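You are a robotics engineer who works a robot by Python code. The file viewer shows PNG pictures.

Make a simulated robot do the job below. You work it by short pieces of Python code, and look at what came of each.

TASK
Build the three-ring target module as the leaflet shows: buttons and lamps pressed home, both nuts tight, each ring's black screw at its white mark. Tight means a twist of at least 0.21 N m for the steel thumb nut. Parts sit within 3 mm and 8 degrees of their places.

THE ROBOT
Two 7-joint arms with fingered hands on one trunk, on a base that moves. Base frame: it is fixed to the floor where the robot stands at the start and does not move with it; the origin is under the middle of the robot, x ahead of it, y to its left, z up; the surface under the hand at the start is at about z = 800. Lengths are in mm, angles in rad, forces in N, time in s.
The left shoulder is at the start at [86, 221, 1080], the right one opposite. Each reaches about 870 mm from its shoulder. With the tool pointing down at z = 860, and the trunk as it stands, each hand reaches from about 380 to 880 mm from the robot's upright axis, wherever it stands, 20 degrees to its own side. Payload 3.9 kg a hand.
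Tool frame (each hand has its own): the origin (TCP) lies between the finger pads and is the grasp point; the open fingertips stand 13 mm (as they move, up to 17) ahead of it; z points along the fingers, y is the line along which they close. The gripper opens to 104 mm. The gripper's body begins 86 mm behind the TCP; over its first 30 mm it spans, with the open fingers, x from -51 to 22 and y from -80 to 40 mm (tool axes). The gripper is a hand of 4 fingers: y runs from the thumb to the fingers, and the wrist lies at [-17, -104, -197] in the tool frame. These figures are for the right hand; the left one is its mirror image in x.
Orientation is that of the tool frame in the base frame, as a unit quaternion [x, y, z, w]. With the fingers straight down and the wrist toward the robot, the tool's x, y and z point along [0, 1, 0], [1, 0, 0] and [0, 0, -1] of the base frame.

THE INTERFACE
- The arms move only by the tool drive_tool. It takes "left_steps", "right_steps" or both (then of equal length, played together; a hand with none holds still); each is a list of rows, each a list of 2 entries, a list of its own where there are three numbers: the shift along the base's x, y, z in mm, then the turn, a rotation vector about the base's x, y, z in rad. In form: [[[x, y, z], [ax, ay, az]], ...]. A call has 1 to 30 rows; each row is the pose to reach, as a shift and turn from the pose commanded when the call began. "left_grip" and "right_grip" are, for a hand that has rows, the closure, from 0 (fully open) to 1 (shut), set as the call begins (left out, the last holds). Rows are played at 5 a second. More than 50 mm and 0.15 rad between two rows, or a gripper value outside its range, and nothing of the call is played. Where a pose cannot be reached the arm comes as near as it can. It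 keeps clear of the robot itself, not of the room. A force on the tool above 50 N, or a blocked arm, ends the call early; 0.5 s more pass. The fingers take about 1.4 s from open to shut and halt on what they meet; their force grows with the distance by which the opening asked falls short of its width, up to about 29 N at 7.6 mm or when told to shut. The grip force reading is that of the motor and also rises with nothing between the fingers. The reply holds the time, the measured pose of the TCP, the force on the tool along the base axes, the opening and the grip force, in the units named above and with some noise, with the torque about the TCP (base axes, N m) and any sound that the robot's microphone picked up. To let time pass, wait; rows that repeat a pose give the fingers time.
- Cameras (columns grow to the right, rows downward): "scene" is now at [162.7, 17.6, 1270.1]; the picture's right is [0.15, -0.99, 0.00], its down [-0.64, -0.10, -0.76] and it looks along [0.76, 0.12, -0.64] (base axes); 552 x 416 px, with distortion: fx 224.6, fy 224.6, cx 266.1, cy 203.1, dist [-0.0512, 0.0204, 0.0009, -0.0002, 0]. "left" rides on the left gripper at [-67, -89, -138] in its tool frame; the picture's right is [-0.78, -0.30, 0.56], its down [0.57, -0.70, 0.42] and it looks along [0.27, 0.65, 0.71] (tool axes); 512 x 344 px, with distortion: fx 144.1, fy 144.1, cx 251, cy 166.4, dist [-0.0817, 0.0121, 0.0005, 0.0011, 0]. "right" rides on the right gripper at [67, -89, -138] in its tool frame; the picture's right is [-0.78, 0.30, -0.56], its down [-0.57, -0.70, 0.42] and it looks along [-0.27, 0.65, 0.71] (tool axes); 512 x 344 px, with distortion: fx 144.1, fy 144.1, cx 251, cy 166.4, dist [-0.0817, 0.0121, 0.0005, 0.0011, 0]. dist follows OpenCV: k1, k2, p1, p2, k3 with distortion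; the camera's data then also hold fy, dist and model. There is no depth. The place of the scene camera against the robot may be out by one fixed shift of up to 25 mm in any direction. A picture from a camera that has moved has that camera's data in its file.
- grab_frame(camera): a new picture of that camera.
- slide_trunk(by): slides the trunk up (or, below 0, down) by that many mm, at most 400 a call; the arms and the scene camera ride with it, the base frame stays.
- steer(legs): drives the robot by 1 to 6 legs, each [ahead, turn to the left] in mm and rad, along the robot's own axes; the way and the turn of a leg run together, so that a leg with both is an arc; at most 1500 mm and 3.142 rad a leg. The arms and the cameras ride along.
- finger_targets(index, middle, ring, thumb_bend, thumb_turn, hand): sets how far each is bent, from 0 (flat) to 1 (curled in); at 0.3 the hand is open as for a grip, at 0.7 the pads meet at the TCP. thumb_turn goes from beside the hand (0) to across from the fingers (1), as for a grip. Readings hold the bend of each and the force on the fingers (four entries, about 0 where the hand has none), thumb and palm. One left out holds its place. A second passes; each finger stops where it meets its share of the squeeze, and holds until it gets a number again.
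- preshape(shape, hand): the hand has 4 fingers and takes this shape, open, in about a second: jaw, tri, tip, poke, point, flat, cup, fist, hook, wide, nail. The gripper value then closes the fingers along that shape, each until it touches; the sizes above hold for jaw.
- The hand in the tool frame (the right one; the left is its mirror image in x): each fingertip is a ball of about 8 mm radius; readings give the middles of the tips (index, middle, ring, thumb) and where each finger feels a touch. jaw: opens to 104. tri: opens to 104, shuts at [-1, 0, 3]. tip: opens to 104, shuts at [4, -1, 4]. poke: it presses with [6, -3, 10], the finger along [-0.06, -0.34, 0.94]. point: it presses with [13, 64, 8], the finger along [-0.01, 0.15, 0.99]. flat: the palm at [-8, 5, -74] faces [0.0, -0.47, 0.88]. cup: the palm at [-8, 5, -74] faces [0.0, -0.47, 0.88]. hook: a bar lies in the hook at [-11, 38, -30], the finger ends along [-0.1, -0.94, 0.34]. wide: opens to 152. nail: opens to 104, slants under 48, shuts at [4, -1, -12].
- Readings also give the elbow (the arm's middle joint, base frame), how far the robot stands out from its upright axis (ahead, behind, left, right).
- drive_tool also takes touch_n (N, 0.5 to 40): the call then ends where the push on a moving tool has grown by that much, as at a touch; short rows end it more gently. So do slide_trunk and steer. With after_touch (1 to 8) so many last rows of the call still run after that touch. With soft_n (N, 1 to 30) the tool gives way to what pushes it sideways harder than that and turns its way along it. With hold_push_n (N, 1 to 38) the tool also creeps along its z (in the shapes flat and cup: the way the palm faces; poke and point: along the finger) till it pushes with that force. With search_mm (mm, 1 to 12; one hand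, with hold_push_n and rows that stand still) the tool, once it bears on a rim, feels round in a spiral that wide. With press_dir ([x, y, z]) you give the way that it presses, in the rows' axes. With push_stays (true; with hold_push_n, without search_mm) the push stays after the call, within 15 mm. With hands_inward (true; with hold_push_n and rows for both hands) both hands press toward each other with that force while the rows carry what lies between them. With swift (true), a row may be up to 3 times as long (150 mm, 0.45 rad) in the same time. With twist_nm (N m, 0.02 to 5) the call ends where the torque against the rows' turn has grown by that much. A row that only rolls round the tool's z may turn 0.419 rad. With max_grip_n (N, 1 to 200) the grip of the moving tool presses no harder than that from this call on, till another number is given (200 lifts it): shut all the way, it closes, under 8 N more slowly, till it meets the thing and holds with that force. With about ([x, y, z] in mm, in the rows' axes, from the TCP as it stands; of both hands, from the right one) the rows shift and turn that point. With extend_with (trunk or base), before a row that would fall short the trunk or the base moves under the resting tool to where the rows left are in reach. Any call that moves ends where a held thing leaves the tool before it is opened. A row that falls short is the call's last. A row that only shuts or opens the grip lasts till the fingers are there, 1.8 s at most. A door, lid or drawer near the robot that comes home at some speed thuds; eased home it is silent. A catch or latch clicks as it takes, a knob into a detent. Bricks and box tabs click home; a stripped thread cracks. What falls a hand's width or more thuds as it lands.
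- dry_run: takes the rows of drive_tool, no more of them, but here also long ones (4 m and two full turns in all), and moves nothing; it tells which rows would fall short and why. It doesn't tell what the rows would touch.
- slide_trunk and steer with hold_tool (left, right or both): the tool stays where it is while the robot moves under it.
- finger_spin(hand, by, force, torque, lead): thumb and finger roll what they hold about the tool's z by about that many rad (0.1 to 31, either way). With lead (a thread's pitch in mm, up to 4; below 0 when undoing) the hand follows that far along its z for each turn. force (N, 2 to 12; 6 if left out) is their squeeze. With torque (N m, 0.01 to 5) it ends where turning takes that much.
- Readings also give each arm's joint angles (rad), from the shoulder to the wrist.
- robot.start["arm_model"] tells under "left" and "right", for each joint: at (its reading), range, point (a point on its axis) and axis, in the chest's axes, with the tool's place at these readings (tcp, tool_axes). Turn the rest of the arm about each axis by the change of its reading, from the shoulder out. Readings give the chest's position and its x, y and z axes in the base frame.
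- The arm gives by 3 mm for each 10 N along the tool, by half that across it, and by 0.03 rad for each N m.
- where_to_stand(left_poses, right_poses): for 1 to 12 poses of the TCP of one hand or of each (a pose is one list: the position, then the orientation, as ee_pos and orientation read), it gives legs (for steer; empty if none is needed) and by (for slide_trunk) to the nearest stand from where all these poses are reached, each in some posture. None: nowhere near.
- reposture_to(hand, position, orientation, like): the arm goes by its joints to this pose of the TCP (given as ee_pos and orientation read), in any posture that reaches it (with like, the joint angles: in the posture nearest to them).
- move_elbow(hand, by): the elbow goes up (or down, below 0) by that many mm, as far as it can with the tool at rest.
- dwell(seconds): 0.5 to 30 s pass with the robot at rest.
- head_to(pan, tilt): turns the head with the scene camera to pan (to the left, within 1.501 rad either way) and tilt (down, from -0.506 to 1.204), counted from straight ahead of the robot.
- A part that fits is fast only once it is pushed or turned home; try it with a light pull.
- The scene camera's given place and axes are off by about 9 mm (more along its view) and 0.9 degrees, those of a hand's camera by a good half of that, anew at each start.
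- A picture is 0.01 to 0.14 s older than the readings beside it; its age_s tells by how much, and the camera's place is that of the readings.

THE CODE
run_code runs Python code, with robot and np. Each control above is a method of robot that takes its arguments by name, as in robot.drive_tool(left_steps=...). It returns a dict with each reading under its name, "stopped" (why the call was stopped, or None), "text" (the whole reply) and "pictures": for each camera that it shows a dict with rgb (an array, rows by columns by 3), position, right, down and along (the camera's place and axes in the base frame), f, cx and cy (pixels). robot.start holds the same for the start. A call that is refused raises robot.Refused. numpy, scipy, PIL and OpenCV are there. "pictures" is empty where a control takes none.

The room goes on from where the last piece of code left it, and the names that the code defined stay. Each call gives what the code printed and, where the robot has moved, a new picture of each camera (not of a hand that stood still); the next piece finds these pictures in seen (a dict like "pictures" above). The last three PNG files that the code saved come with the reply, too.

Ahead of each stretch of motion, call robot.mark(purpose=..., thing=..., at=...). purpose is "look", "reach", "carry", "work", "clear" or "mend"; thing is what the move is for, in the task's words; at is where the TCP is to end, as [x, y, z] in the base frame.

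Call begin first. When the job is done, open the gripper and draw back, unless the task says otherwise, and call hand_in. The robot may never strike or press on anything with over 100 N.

Request:
begin()

```text
The code runs in /workdir/runs/start0.
t: 0.0
left_ee_pos: [548.2, 260.2, 1102.8]
left_orientation: [0.707, 0.707, 0.0, 0.0]
left_ft_force: [-0.1, 0.3, -0.1]
left_torque: [-0.01, -0.01, 0.01]
left_finger_gap: 103.7
left_finger_force: 0.0
left_shape: jaw
left_bend: [0.3, 0.3, 0.3, 0.3, 0.98]
left_finger forces: [0.1, 0.1, 0.0, 0.0, 0.0, 0.1]
left_fingertips: [[-12.3, 59.3, 3.2], [11.3, 59.8, 4.4], [35.2, 60.2, 0.0], [0.3, -59.9, 0.0]]
left_joint angles: [0.916, 0.956, -0.099, 2.056, 1.042, -2.009, 0.728]
left_elbow: [288.7, 420.4, 1018.6]
right_ee_pos: [538.9, -276.4, 1122.8]
right_orientation: [0.707, 0.707, 0.0, 0.0]
right_ft_force: [0.5, 0.4, -0.7]
right_torque: [-0.02, 0.03, -0.03]
right_finger_gap: 103.7
right_finger_force: 0.0
right_shape: jaw
right_bend: [0.3, 0.3, 0.3, 0.3, 0.98]
right_finger forces: [0.0, 0.0, 0.0, 0.0, 0.1, 0.1]
right_fingertips: [[11.6, 58.3, 2.8], [-10.8, 59.4, 4.3], [-34.7, 59.6, 0.4], [-0.3, -60.3, 1.0]]
right_joint angles: [0.956, 1.251, -0.188, 2.053, 1.299, -1.827, 0.787]
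right_elbow: [244.8, -464.9, 1075.6]
trunk travel left (down, up): [-525.0, 415.0]
robot x, y, heading: [4.3, -0.7, 0.001]
stands out: [625.0, 235.0, 502.0, 544.0]
chest position: [-0.2, 1.1, 1071.8]
chest axes: [[1.0, 0.0, -0.0002], [0.0, 1.0, 0.0], [0.0002, 0.0, 1.0]]
head pan, tilt: [0.155, 0.7]
at 0 s; pictures: scene, right, left
```

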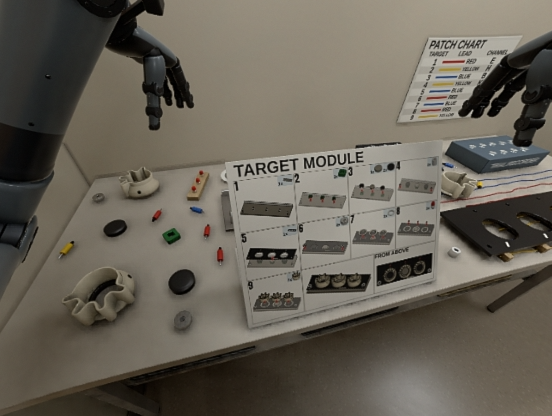

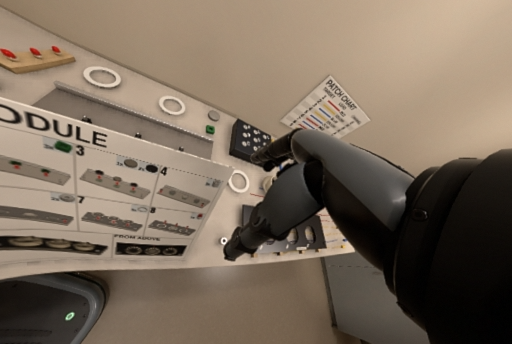

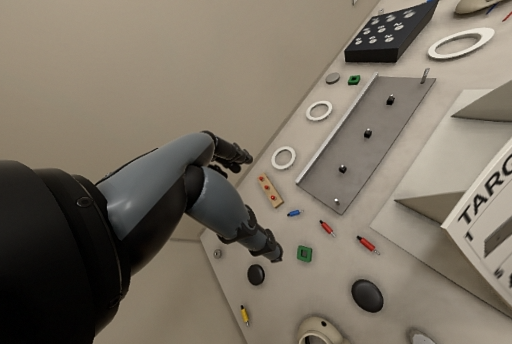

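```python
import cv2, os
from PIL import Image
print(robot.start.keys())
P=robot.start['pictures']
for k,v in P.items():
    print(k,{a:(b if a!='rgb' else b.shape) for a,b in v.items()})
def up(rgb,box=None,s=4,name='a.png'):
    if box is not None:
        x0,y0,x1,y1=box; rgb=rgb[y0:y1,x0:x1]
    im=cv2.resize(rgb,None,fx=s,fy=s,interpolation=cv2.INTER_CUBIC)
    Image.fromarray(im).save(name)
up(P['scene']['rgb'],(215,135,455,335),6,'a.png')
up(P['scene']['rgb'],None,3,'b.png')
print(robot.start['arm_model'])
print(robot.start['text'] if 'text' in robot.start else '')
print([m for m in dir(robot) if not m.startswith('_')])
```

```text
dict_keys(['stopped', 'text', 't', 'left_ee_pos', 'left_orientation', 'left_ft_force', 'left_torque', 'left_finger_gap', 'left_finger_force', 'left_shape', 'left_bend', 'left_finger forces', 'left_fingertips', 'left_joint angles', 'left_elbow', 'right_ee_pos', 'right_orientation', 'right_ft_force', 'right_torque', 'right_finger_gap', 'right_finger_force', 'right_shape', 'right_bend', 'right_finger forces', 'right_fingertips', 'right_joint angles', 'right_elbow', 'trunk travel left (down, up)', 'robot x, y, heading', 'stands out', 'chest position', 'chest axes', 'head pan, tilt', 'pictures', 'arm_model'])
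scene {'position': array([ 162.7,   17.6, 1270.1]), 'right': array([ 0.1546, -0.988 ,  0.    ]), 'down': array([-0.6365, -0.0996, -0.7648]), 'along': array([ 0.7556,  0.1182, -0.6443]), 'f': 224.6, 'cx': 266.1, 'cy': 203.1, 'fy': 224.6, 'dist': array([-0.0512,  0.0204,  0.0009, -0.0002,  0.    ]), 'model': 'radial', 'age_s': 0.031, 'rgb': (416, 552, 3)}
right {'position': array([ 450.1, -208.1, 1260.4]), 'right': array([ 0.297 , -0.7762,  0.5561]), 'down': array([-0.7021, -0.5723, -0.4237]), 'along': array([ 0.6472, -0.2646, -0.7149]), 'f': 144.1, 'cx': 251.0, 'cy': 166.4, 'fy': 144.1, 'dist': array([-0.0817,  0.0121,  0.0005,  0.0011,  0.    ]), 'model': 'radial', 'age_s': 0.049, 'rgb': (344, 512, 3)}
left {'position': array([ 459.8,  192.9, 1240.9]), 'right': array([-0.2959, -0.7774, -0.5549]), 'down': array([-0.7022,  0.5709, -0.4253]), 'along': array([ 0.6476,  0.2638, -0.7149]), 'f': 144.1, 'cx': 251.0, 'cy': 166.4, 'fy': 144.1, 'dist': array([-0.0817,  0.0121,  0.0005,  0.0011,  0.    ]), 'model': 'radial', 'age_s': 0.035, 'rgb': (344, 512, 3)}
{'left': {'at': [0.91612, 0.95557, -0.09966, 2.0567, 1.04126, -2.00957, 0.72745], 'range': [[-1.15192, 2.96706], [-0.40143, 2.56563], [-2.56563, 2.56563], [0.03491, 2.51327], [-2.86234, 2.86234], [-2.00713, 2.00713], [-3.00197, 3.00197]], 'point': [[69.8, 153.6, 0.1], [86.1, 220.7, 7.8], [140.7, 283.6, -16.6], [287.4, 421.5, -52.7], [344.1, 370.8, 31.0], [442.7, 277.3, 228.5], [475.8, 277.3, 184.6]], 'axis': [[0.0001, -0.9553, -0.2955], [0.6087, -0.2344, 0.758], [-0.6289, -0.725, 0.2808], [0.4207, -0.621, -0.6613], [-0.2845, 0.6019, -0.7462], [-0.5309, -0.747, -0.4001], [-0.6018, 0.0, 0.7986]], 'slides': [False, False, False, False, False, False, False], 'tcp': [547.2, 260.5, 32.0], 'tool_axes': [[-0.0002, 1.0, -0.0001], [1.0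, 0.0002, 0.0], [0.0, -0.0001, -1.0]]}, 'right': {'at': [0.95644, 1.25227, -0.18797, 2.05268, 1.2987, -1.82753, 0.78784], 'range': [[-1.15192, 2.96706], [-0.40143, 2.56563], [-2.56563, 2.56563], [0.03491, 2.51327], [-2.86234, 2.86234], [-2.00713, 2.00713], [-3.00197, 3.00197]], 'point': [[69.8, -153.5, 0.1], [86.6, -220.5, 8.4], [127.7, -296.6, 1.6], [244.2, -464.7, 5.1], [309.0, -408.8, 78.9], [434.8, -293.3, 247.3], [467.9, -293.3, 203.4]], 'axis': [[-0.0001, -0.9553, 0.2955], [-0.5764, -0.2415, -0.7807], [0.4738, -0.8771, -0.0785], [-0.5464, -0.3628, 0.7549], [0.3923, 0.6855, 0.6134], [0.5659, -0.7056, 0.4266], [0.6018, -0.0002, -0.7986]], 'slides': [False, False, False, False, False, False, False], 'tcp': [539.2, -276.6, 50.8], 'tool_axes': [[0.0003, 1.0, -0.0001], [1.0, -0.0003, 0.0], [0.0, -0.0001, -1.0]]}}
t: 0.0
left_ee_pos: [548.2, 260.2, 1102.8]
left_orientation: [0.707, 0.707, 0.0, 0.0]
left_ft_force: [-0.1, 0.3, -0.1]
left_torque: [-0.01, -0.01, 0.01]
left_finger_gap: 103.7
left_finger_force: 0.0
left_shape: jaw
left_bend: [0.3, 0.3, 0.3, 0.3, 0.98]
left_finger forces: [0.1, 0.1, 0.0, 0.0, 0.0, 0.1]
left_fingertips: [[-12.3, 59.3, 3.2], [11.3, 59.8, 4.4], [35.2, 60.2, 0.0], [0.3, -59.9, 0.0]]
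left_joint angles: [0.916, 0.956, -0.099, 2.056, 1.042, -2.009, 0.728]
left_elbow: [288.7, 420.4, 1018.6]
right_ee_pos: [538.9, -276.4, 1122.8]
right_orientation: [0.707, 0.707, 0.0, 0.0]
right_ft_force: [0.5, 0.4, -0.7]
right_torque: [-0.02, 0.03, -0.03]
right_finger_gap: 103.7
right_finger_force: 0.0
right_shape: jaw
right_bend: [0.3, 0.3, 0.3, 0.3, 0.98]
right_finger forces: [0.0, 0.0, 0.0, 0.0, 0.1, 0.1]
right_fingertips: [[11.6, 58.3, 2.8], [-10.8, 59.4, 4.3], [-34.7, 59.6, 0.4], [-0.3, -60.3, 1.0]]
right_joint angles: [0.956, 1.251, -0.188, 2.053, 1.299, -1.827, 0.787]
right_elbow: [244.8, -464.9, 1075.6]
trunk travel left (down, up): [-525.0, 415.0]
robot x, y, heading: [4.3, -0.7, 0.001]
stands out: [625.0, 235.0, 502.0, 544.0]
chest position: [-0.2, 1.1, 1071.8]
chest axes: [[1.0, 0.0, -0.0002], [0.0, 1.0, 0.0], [0.0002, 0.0, 1.0]]
head pan, tilt: [0.155, 0.7]
['Refused', 'start']
at 0 s; pictures: a.png, b.png
```

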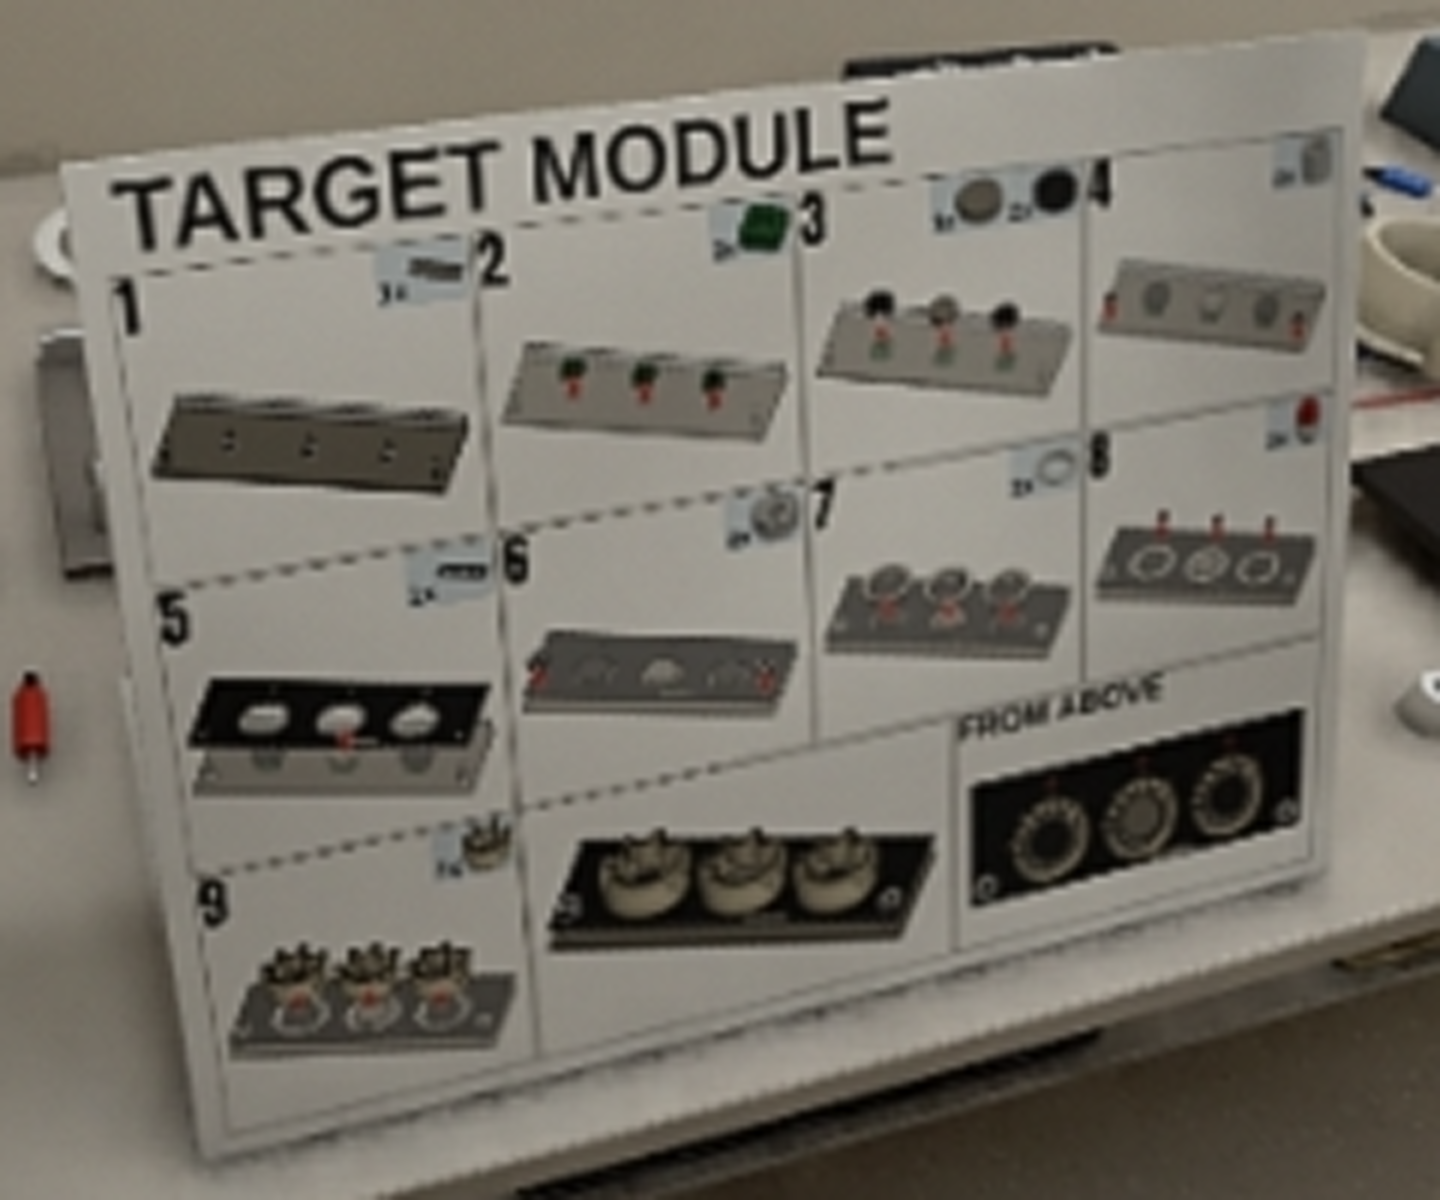

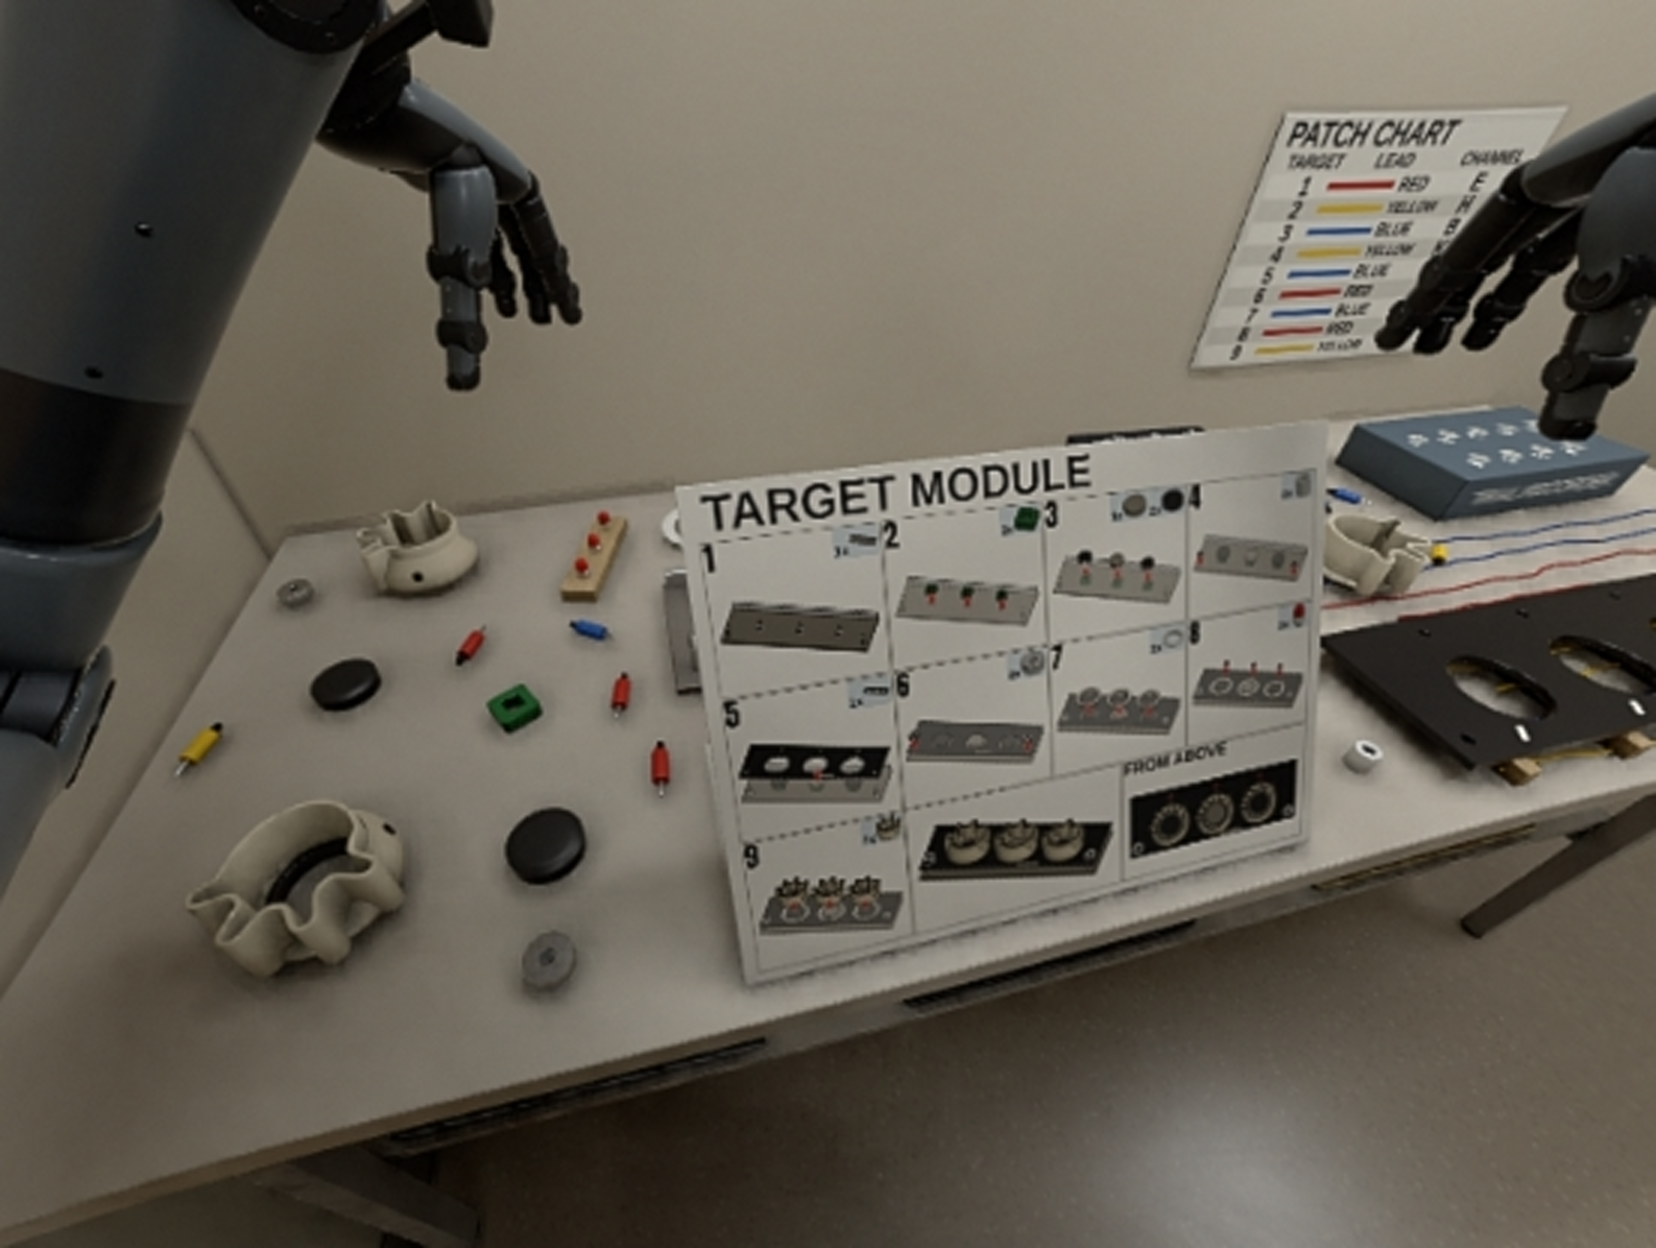

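```python
import time
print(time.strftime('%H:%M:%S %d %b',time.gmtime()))
r=robot.grab_frame(camera='scene')
print(r.keys(), r['text'])
def avg(cam,n=6):
    fr=[];
    for i in range(n):
        r=robot.grab_frame(camera=cam); p=r['pictures'][cam]; fr.append(p['rgb'].astype(np.float32))
    q=dict(p); q['rgb']=np.clip(np.mean(fr,0),0,255).astype(np.uint8); q['f32']=np.mean(fr,0); q['std']=np.std(fr,0).mean()
    return q
S0=avg('scene',8);L0=avg('left',8);R0=avg('right',8)
print(S0['std'],L0['std'],R0['std'])
up(L0['rgb'],(180,0,512,344),4,'a.png')
up(R0['rgb'],(0,30,370,290),4,'b.png')
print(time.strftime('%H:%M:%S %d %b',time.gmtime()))
```

```text
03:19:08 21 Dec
dict_keys(['stopped', 'text', 'taken', 'pictures']) taken
0.71144885 3.9241228 4.9420195
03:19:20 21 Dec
at 0 s; pictures: a.png, b.png
```

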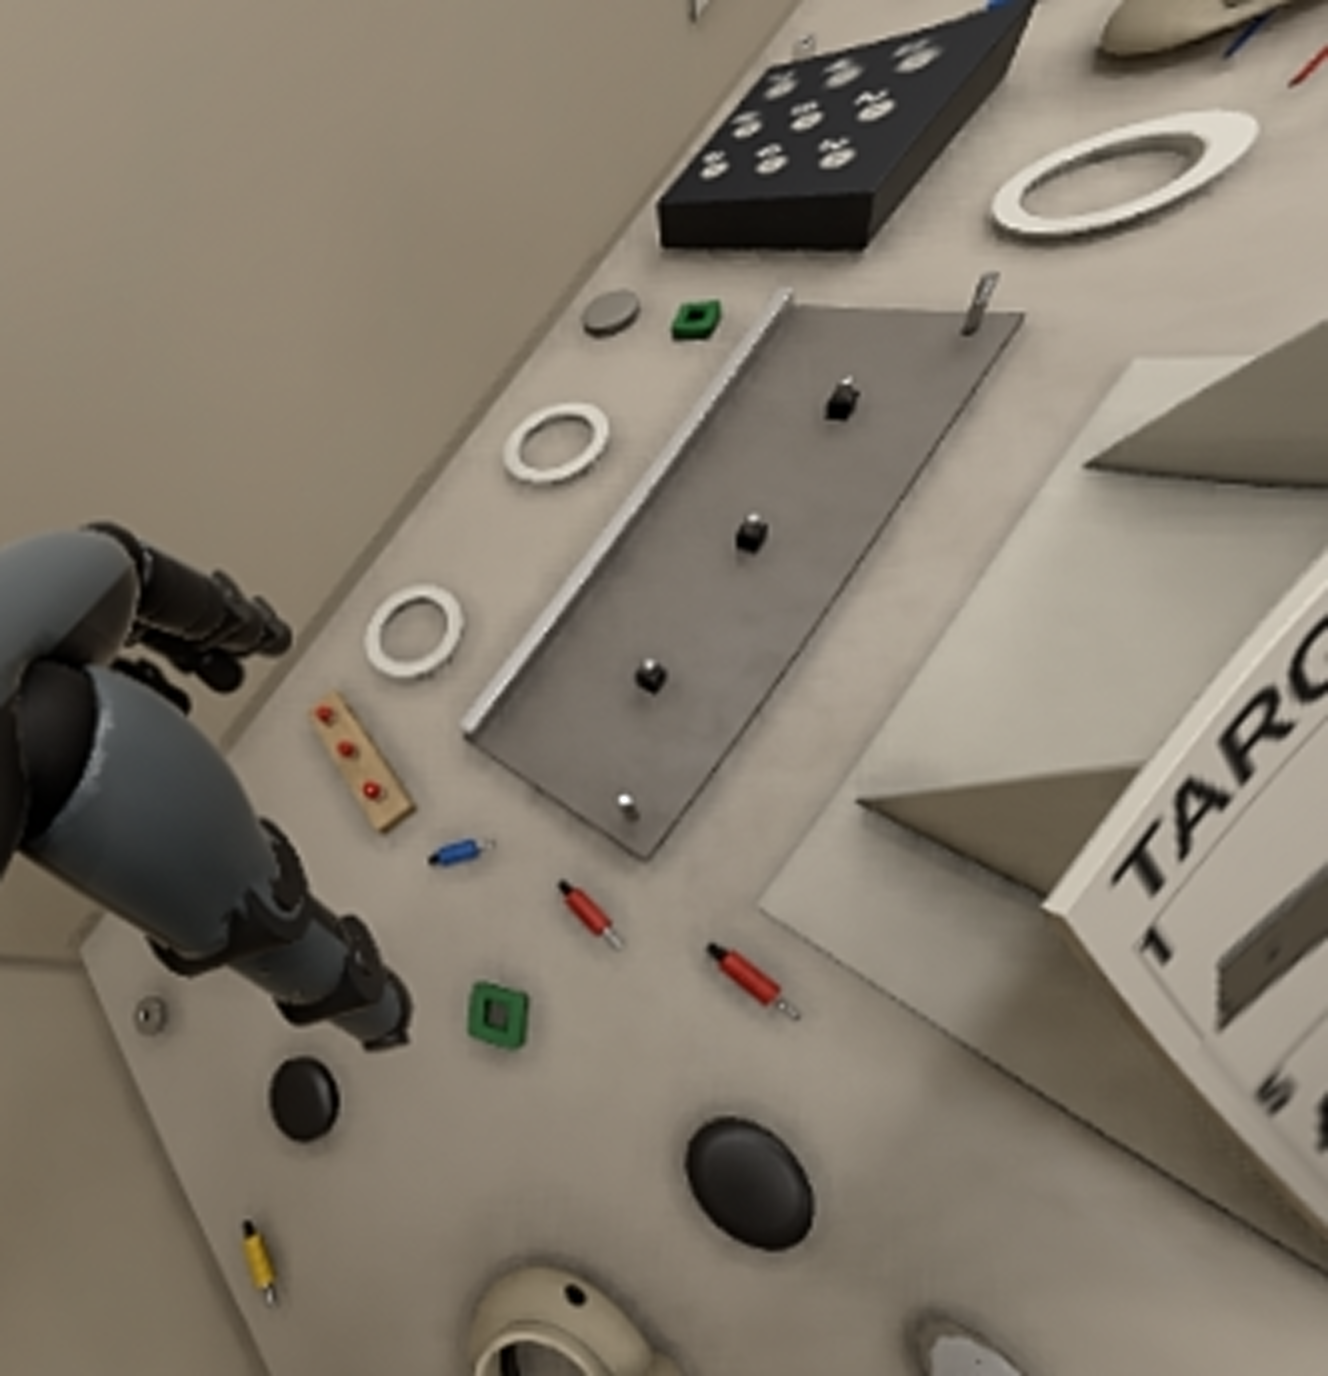

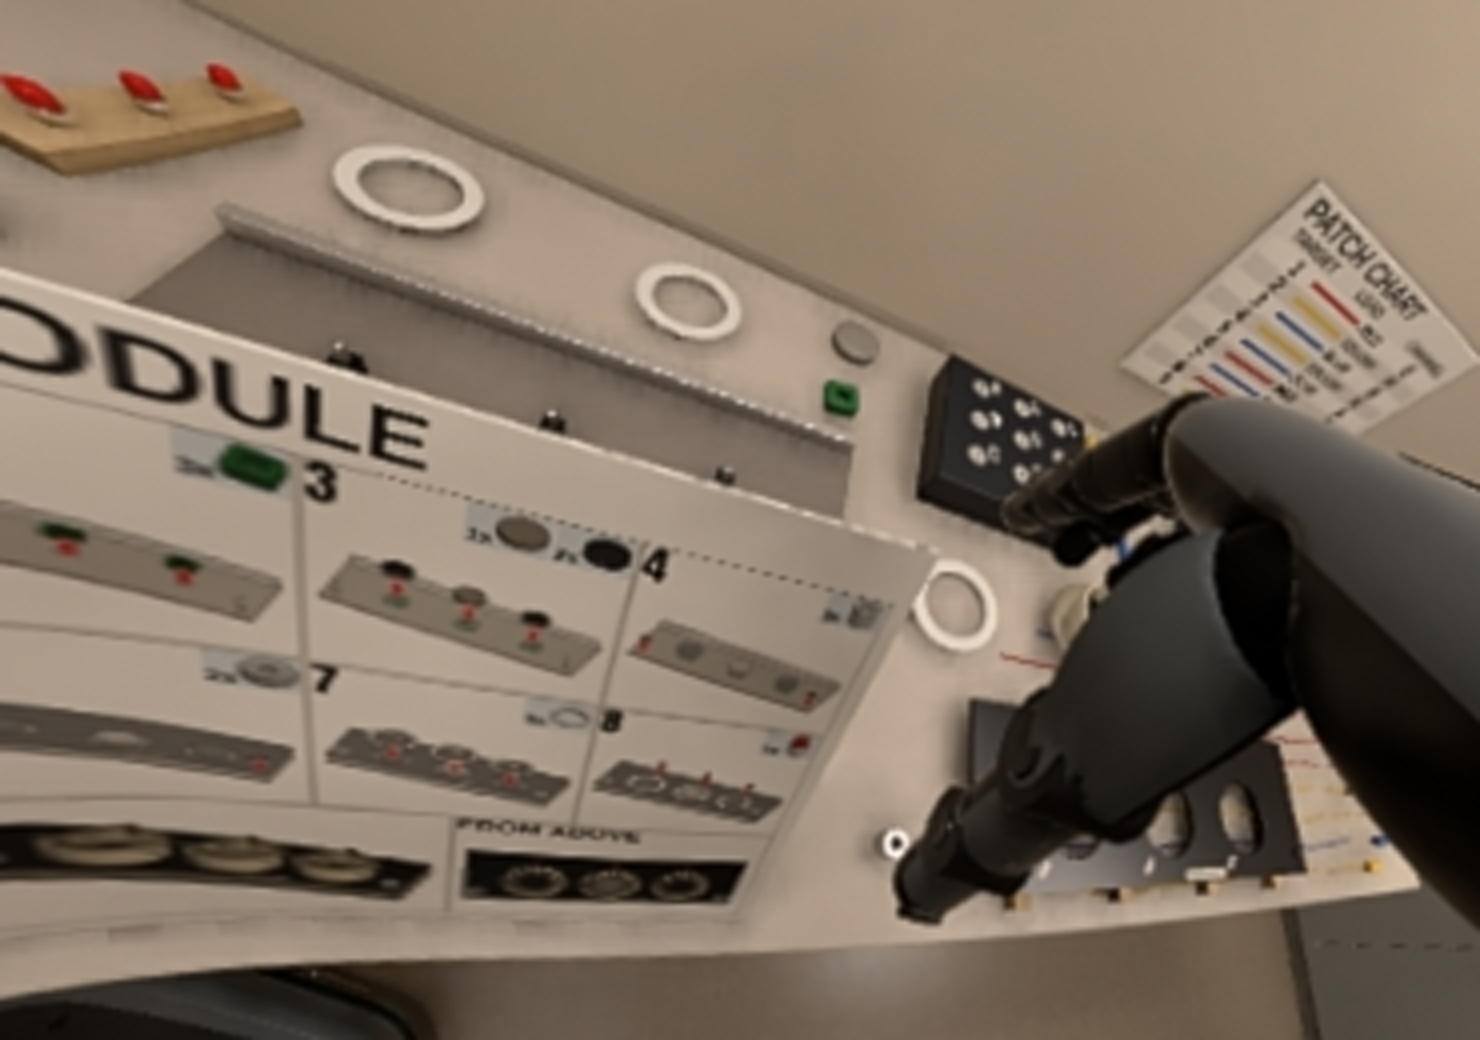

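```python
lib = r'''
import numpy as np, cv2
from PIL import Image, ImageDraw
from scipy.spatial.transform import Rotation as Rot
def Kof(p): return np.array([[p['f'],0,p['cx']],[0,p.get('fy',p['f']),p['cy']],[0,0,1.]])
def Rof(p):
    M=np.array([p['right'],p['down'],p['along']],float)
    u,s,vt=np.linalg.svd(M); return u@vt
def distort(xy,d):
    x=xy[...,0];y=xy[...,1];r2=x*x+y*y
    k=1+d[0]*r2+d[1]*r2**2+d[4]*r2**3
    return np.stack([x*k+2*d[2]*x*y+d[3]*(r2+2*x*x), y*k+d[2]*(r2+2*y*y)+2*d[3]*x*y],-1)
def proj(p,X):
    X=np.asarray(X,float); c=(X-p['position'])@Rof(p).T
    z=c[...,2:3]; xy=c[...,:2]/np.where(z>1e-3,z,np.nan)
    d=distort(xy,p['dist'])
    return d*np.array([p['f'],p.get('fy',p['f'])])+np.array([p['cx'],p['cy']])
def ray(p,uv):
    uv=np.asarray(uv,float); t=(uv-np.array([p['cx'],p['cy']]))/np.array([p['f'],p.get('fy',p['f'])])
    xy=t.copy()
    for i in range(30):
        e=distort(xy,p['dist'])-t
        h=1e-5
        Jx=(distort(xy+np.array([h,0]),p['dist'])-distort(xy,p['dist']))/h
        Jy=(distort(xy+np.array([0,h]),p['dist'])-distort(xy,p['dist']))/h
        det=Jx[...,0]*Jy[...,1]-Jx[...,1]*Jy[...,0]
        dx=(e[...,0]*Jy[...,1]-e[...,1]*Jy[...,0])/det; dy=(-e[...,0]*Jx[...,1]+e[...,1]*Jx[...,0])/det
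        xy=xy-np.stack([dx,dy],-1)
    v=np.concatenate([xy,np.ones(xy.shape[:-1]+(1,))],-1)@Rof(p)
    return v/np.linalg.norm(v,axis=-1,keepdims=True)
def onz(p,uv,z):
    v=ray(p,uv); t=(z-p['position'][2])/v[...,2]
    return p['position']+v*t[...,None]
def tri(obs):
    A=np.zeros((3,3));b=np.zeros(3)
    for p,uv in obs:
        v=ray(p,uv);M=np.eye(3)-np.outer(v,v);A+=M;b+=M@p['position']
    X=np.linalg.solve(A,b)
    return X,[np.round(proj(p,X)-np.array(uv),1) for p,uv in obs]
def warp_plane(p,O,U,V,w,h,interp=cv2.INTER_CUBIC):
    jj,ii=np.meshgrid(np.arange(w),np.arange(h))
    X=np.array(O,float)+jj[...,None]*np.array(U,float)+ii[...,None]*np.array(V,float)
    uv=np.nan_to_num(proj(p,X),nan=-100).astype(np.float32)
    src=p.get('f32',p['rgb'])
    return np.clip(cv2.remap(src,uv[...,0],uv[...,1],interp),0,255).astype(np.uint8)
def top(p,z,x0,x1,y0,y1,s=2,grid=50,name=None,gain=1.0,marks=None):
    # picture: up = +x, left = +y
    w=int((y1-y0)*s);h=int((x1-x0)*s)
    im=warp_plane(p,[x1,y1,z],[0,-1/s,0],[-1/s,0,0],w,h)
    im=np.clip(im.astype(float)*gain,0,255).astype(np.uint8).copy()
    if grid:
        for x in np.arange(np.ceil(x0/grid)*grid,x1,grid):
            i=int(round((x1-x)*s))
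            cv2.putText(im,str(int(x)),(2,i-2),0,0.4,(0,255,255),1)
            for y in np.arange(np.ceil(y0/grid)*grid,y1,grid):
                j=int(round((y1-y)*s)); cv2.drawMarker(im,(j,i),(0,255,255),cv2.MARKER_CROSS,5,1)
        for y in np.arange(np.ceil(y0/grid)*grid,y1,grid):
            j=int(round((y1-y)*s)); cv2.putText(im,str(int(y)),(j+2,12),0,0.4,(0,255,255),1)
    for m in (marks or []):
        c=(int(round((y1-m[1])*s*16)),int(round((x1-m[0])*s*16)))
        if len(m)>2: cv2.circle(im,c,int(m[2]*s*16),(255,0,255),1,cv2.LINE_AA,4)
        cv2.circle(im,c,24,(255,0,255),-1,cv2.LINE_AA,4)
    if name: Image.fromarray(im).save(name)
    return im
def zoom(p,box,s=6,name=None,gain=1.0,pts=None,step=10,gamma=1.0):
    x0,y0,x1,y1=[int(v) for v in box]
    src=p.get('f32',p['rgb']).astype(np.float32)
    M=np.array([[s,0,-x0*s],[0,s,-y0*s]],float)
    im=cv2.warpAffine(src,M,((x1-x0)*s,(y1-y0)*s),flags=cv2.INTER_CUBIC)
    im=(255*np.clip(im*gain/255,0,1)**gamma).astype(np.uint8).copy()
    if step:
        for u in range((x0//step+1)*step,x1,step):
            cv2.line(im,((u-x0)*s,0),((u-x0)*s,6),(0,255,255),1); cv2.putText(im,str(u),((u-x0)*s-10,18),0,0.35,(0,255,255),1)
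        for v in range((y0//step+1)*step,y1,step):
            cv2.line(im,(0,(v-y0)*s),(6,(v-y0)*s),(0,255,255),1); cv2.putText(im,str(v),(8,(v-y0)*s+4),0,0.35,(0,255,255),1)
    if pts is not None:
        for q in np.array(pts).reshape(-1,2):
            if np.all(np.isfinite(q)): cv2.circle(im,(int((q[0]-x0)*s*16),int((q[1]-y0)*s*16)),20,(255,0,255),-1,cv2.LINE_AA,4)
    if name: Image.fromarray(im).save(name)
    return im
def save(im,name): Image.fromarray(im).save(name)
'''
open('lib.py','w').write(lib); exec(lib)
np.set_printoptions(precision=1,suppress=True,linewidth=160)
# triangulate some
def Lp(x,y): return (180+x/4-0.375,y/4-0.375)
def Sp(x,y): return (x/3-0.33,y/3-0.33)
def Rp(x,y): return (x/4-0.375,30+y/4-0.375)
for n,o in dict(green=[(S0,Sp(514,703)),(L0,Lp(499,1015))],
 btn1=[(S0,Sp(346,682)),(L0,Lp(303,1098))],
 btn2=[(S0,Sp(546,843)),(L0,Lp(750,1183))],
 yellow=[(S0,Sp(202,746)),(L0,Lp(259,1260))],
 lamp1=[(S0,Sp(582,566)),(L0,Lp(372,791)),(R0,Rp(30,93))],
 lamp3=[(S0,Sp(603,518)),(L0,Lp(324,714)),(R0,Rp(224,76))],
 green2=[(L0,Lp(696,317)),(R0,Rp(841,395))],
 grey=[(L0,Lp(611,311)),(R0,Rp(856,340))],
 wr1=[(L0,Lp(414,631)),(R0,Rp(409,188))],
 wr2=[(L0,Lp(556,443)),(R0,Rp(688,300))],
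 leafTL=[(S0,Sp(677,487)),(L0,Lp(1050,908))],
 leafTR=[(S0,Sp(1327,422)),(R0,Rp(935,548))],
 leafBR=[(S0,Sp(1308,845)),(R0,Rp(745,918))],
 ).items(): print(n,*tri(o))
top(S0,800,300,1000,-750,550,1.2,50,'a.png')
top(L0,800,400,1000,-450,550,1.5,50,'b.png')
top(R0,800,300,1000,-1000,350,1.2,50,'c.png')
```

```text
green [487.1 297.1 866.9] [array([ 1.6, -0.2]), array([-0.8,  1.4])]
btn1 [487.5 444.6 864.6] [array([4. , 0.2]), array([-2.4,  2.8])]
btn2 [382.3 227.2 850.1] [array([ 1.1, -0.2]), array([-0.5,  1.1])]
yellow [413.4 518.9 855. ] [array([5.9, 0.6]), array([-3.3,  3.7])]
lamp1 [655.6 307.3 862.9] [array([2.2, 4.4]), array([-0.5, -1.2]), array([-9.8, -9.1])]
lamp3 [741.  318.  862.4] [array([2.4, 4.5]), array([-0.9, -1.4]), array([-5.5, -6.8])]
green2 [ 879.1 -143.5  827.2] [array([0.4, 0.6]), array([ 0.4, -0.5])]
grey [ 959.  -116.   826.8] [array([0.3, 0.4]), array([ 0.2, -0.3])]
wr1 [777.2 220.4 824.8] [array([0.4, 0.5]), array([ 0.5, -0.6])]
wr2 [860.4  18.7 824.3] [array([0.3, 0.4]), array([ 0.3, -0.4])]
leafTL [ 451.7  132.9 1093.9] [array([-4.1,  1.8]), array([ 5.1, -9.1])]
leafTR [ 575.9 -239.3 1103.1] [array([2.2, 1.4]), array([-0.8, -2.9])]
leafBR [ 460.8 -298.8  847.3] [array([0.8, 0.4]), array([-0.3, -0.6])]
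at 0 s; pictures: a.png, b.png, c.png
```

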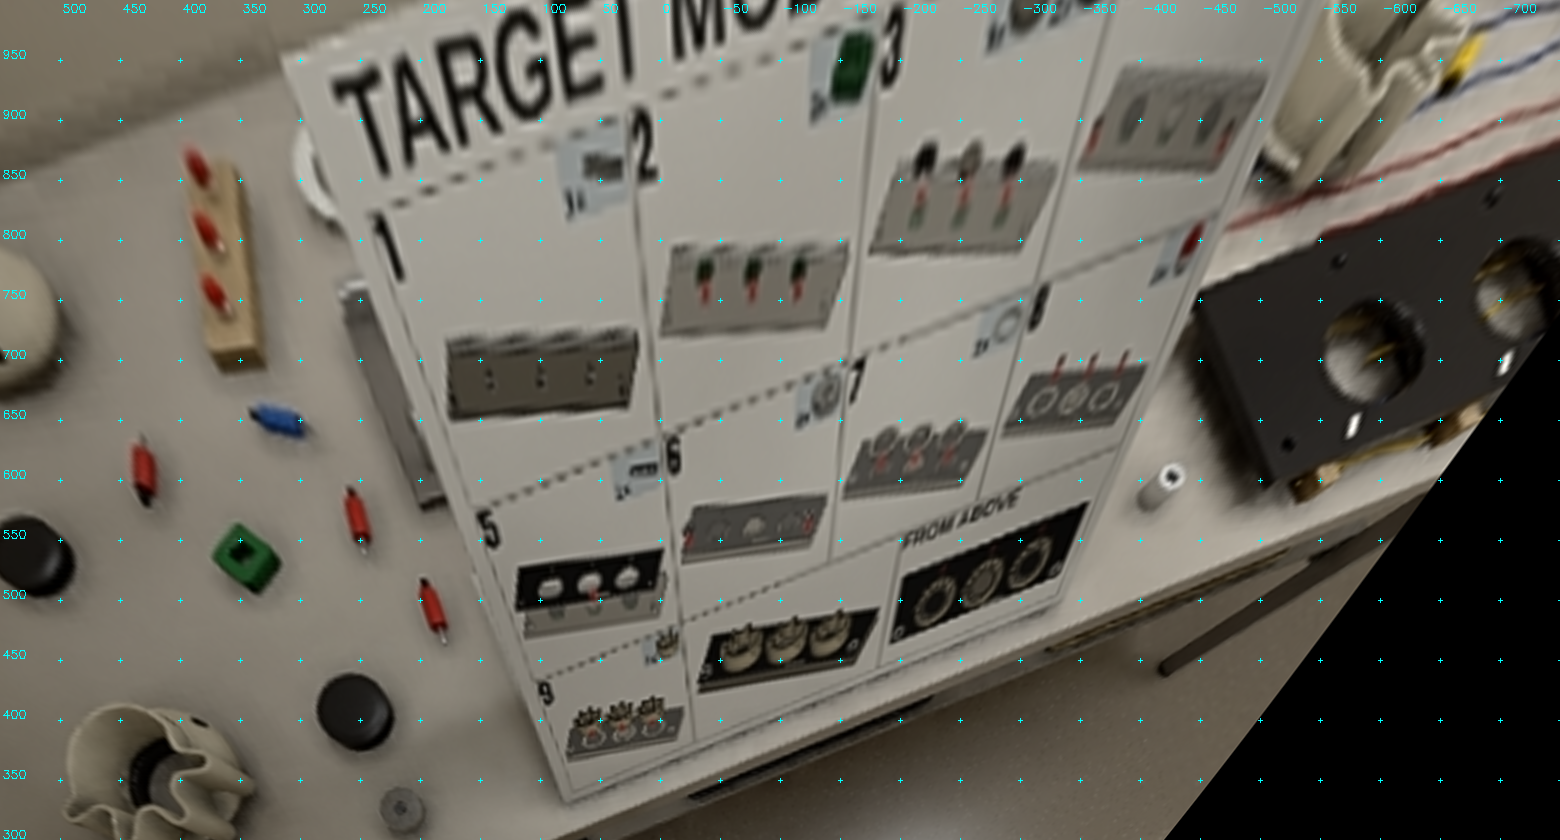

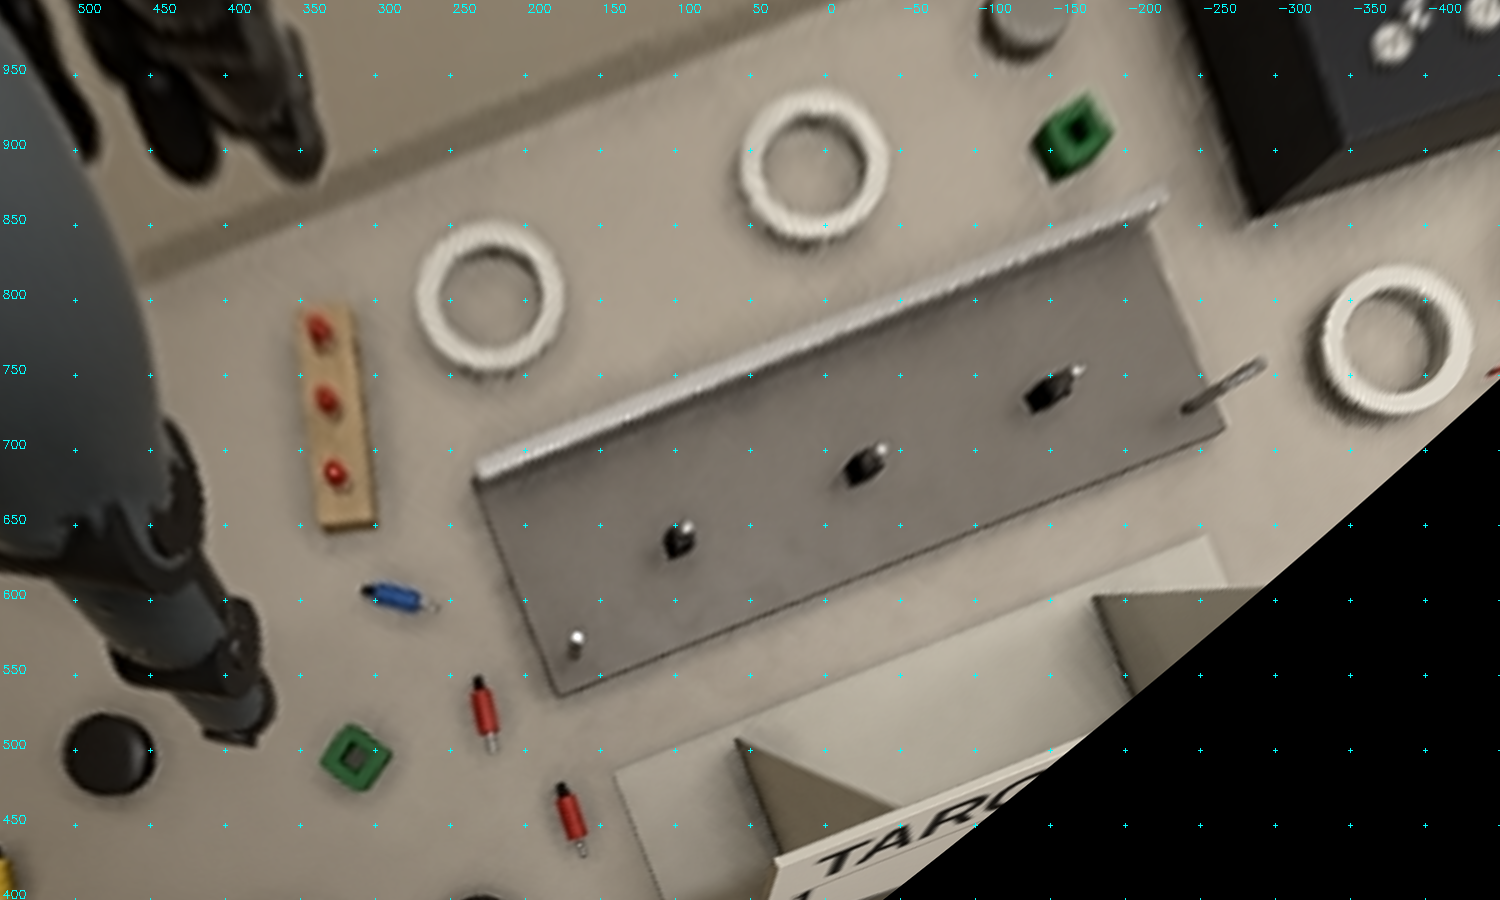

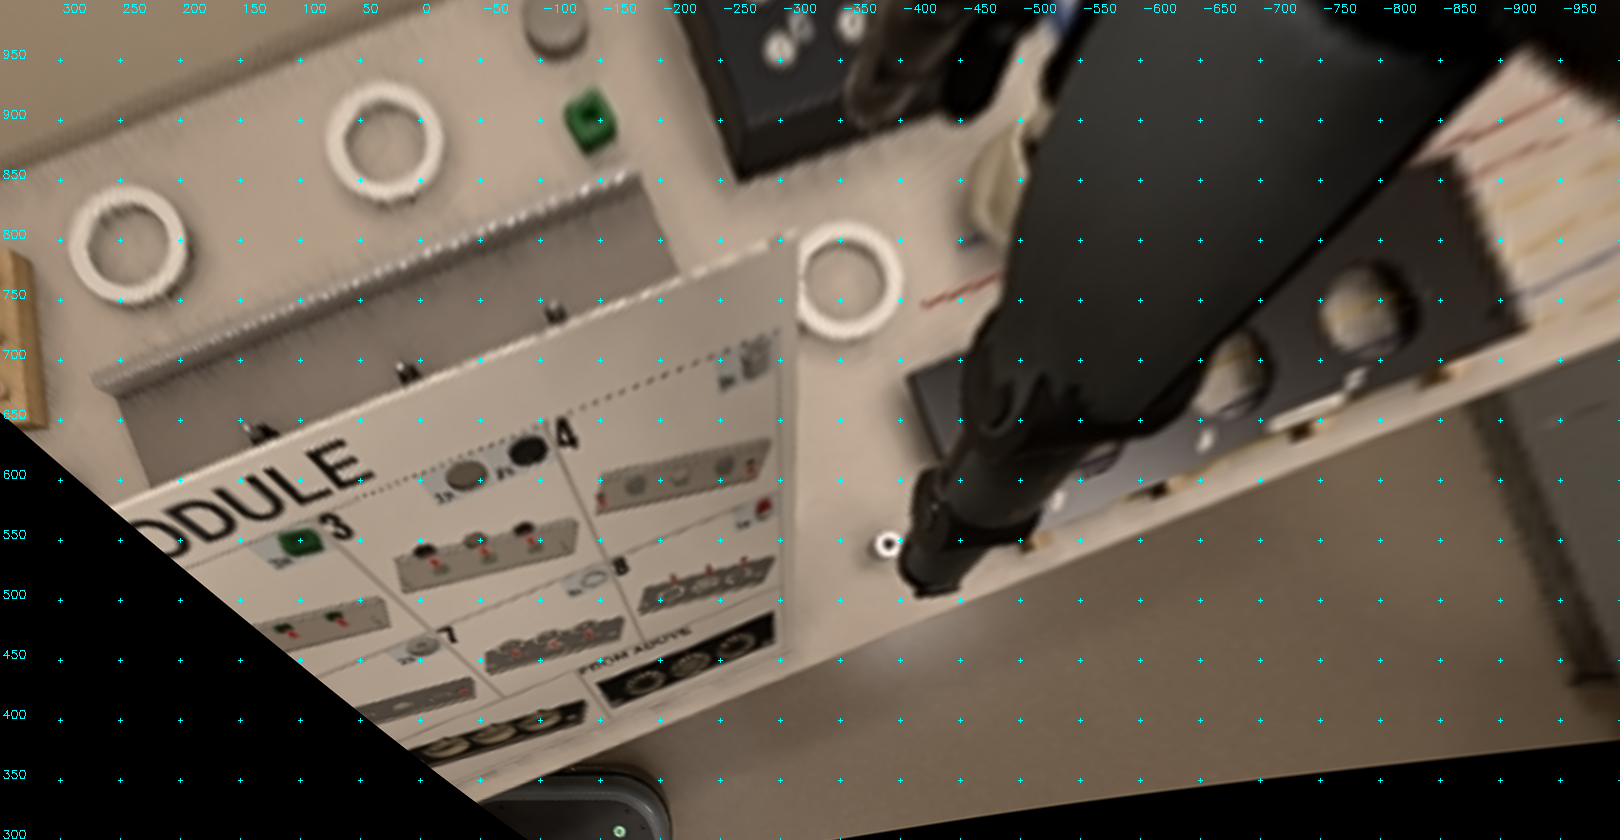

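```python
LOG=[]  # (camera picture, readings)
def keep(name,r,cams=('scene','left','right'),n=4):
    out={}
    for c in cams:
        out[c]=avg(c,n if c!='scene' else 2)
    out['r']={k:v for k,v in r.items() if k!='pictures'}
    V[name]=out
    return out
V={'0':{'scene':S0,'left':L0,'right':R0,'r':{k:v for k,v in robot.start.items() if k!='pictures'}}}
robot.mark(purpose='look',thing='parts on the table',at=[539,-276,1423])
r=robot.slide_trunk(by=300)
print(r['text'])
keep('1',r)
r=robot.head_to(pan=-0.45,tilt=0.8)
keep('2',r,('scene',))
up(V['1']['scene']['rgb'],None,3,'a.png')
up(V['2']['scene']['rgb'],None,3,'b.png')
```

```text
t: 4.4
left_ee_pos: [548.7, 261.6, 1403.5]
left_orientation: [0.707, 0.707, 0.0, 0.0]
left_ft_force: [-0.2, -0.2, -0.1]
left_torque: [0.01, -0.03, 0.01]
left_finger_gap: 103.7
left_finger_force: 0.1
left_shape: jaw
left_bend: [0.3, 0.3, 0.3, 0.3, 0.98]
left_finger forces: [0.0, 0.0, 0.1, 0.0, 0.0, 0.1]
left_fingertips: [[-12.3, 59.3, 3.2], [11.3, 59.8, 4.4], [35.2, 60.2, 0.0], [0.3, -59.9, 0.0]]
left_joint angles: [0.913, 0.951, -0.098, 2.058, 1.037, -2.011, 0.724]
left_elbow: [286.8, 422.0, 1316.5]
right_ee_pos: [540.5, -275.9, 1423.6]
right_orientation: [0.707, 0.707, 0.0, 0.0]
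right_ft_force: [1.1, -0.1, -0.6]
right_torque: [0.02, 0.0, 0.03]
right_finger_gap: 103.7
right_finger_force: 0.1
right_shape: jaw
right_bend: [0.3, 0.3, 0.3, 0.3, 0.98]
right_finger forces: [0.1, 0.0, 0.0, 0.0, 0.1, 0.1]
right_fingertips: [[11.6, 58.3, 2.8], [-10.8, 59.4, 4.3], [-34.5, 59.4, -0.4], [-0.3, -60.3, 1.0]]
right_joint angles: [0.953, 1.25, -0.187, 2.056, 1.297, -1.827, 0.789]
right_elbow: [245.5, -464.4, 1375.9]
trunk travel left (down, up): [-825.0, 115.0]
robot x, y, heading: [4.3, -0.7, 0.001]
stands out: [625.0, 235.0, 501.0, 544.0]
chest position: [1.4, 0.7, 1373.0]
chest axes: [[1.0, 0.0, -0.0004], [0.0, 1.0, 0.0], [0.0004, 0.0, 1.0]]
head pan, tilt: [0.155, 0.7]
at 6 s; pictures: scene, right, left, a.png, b.png
```

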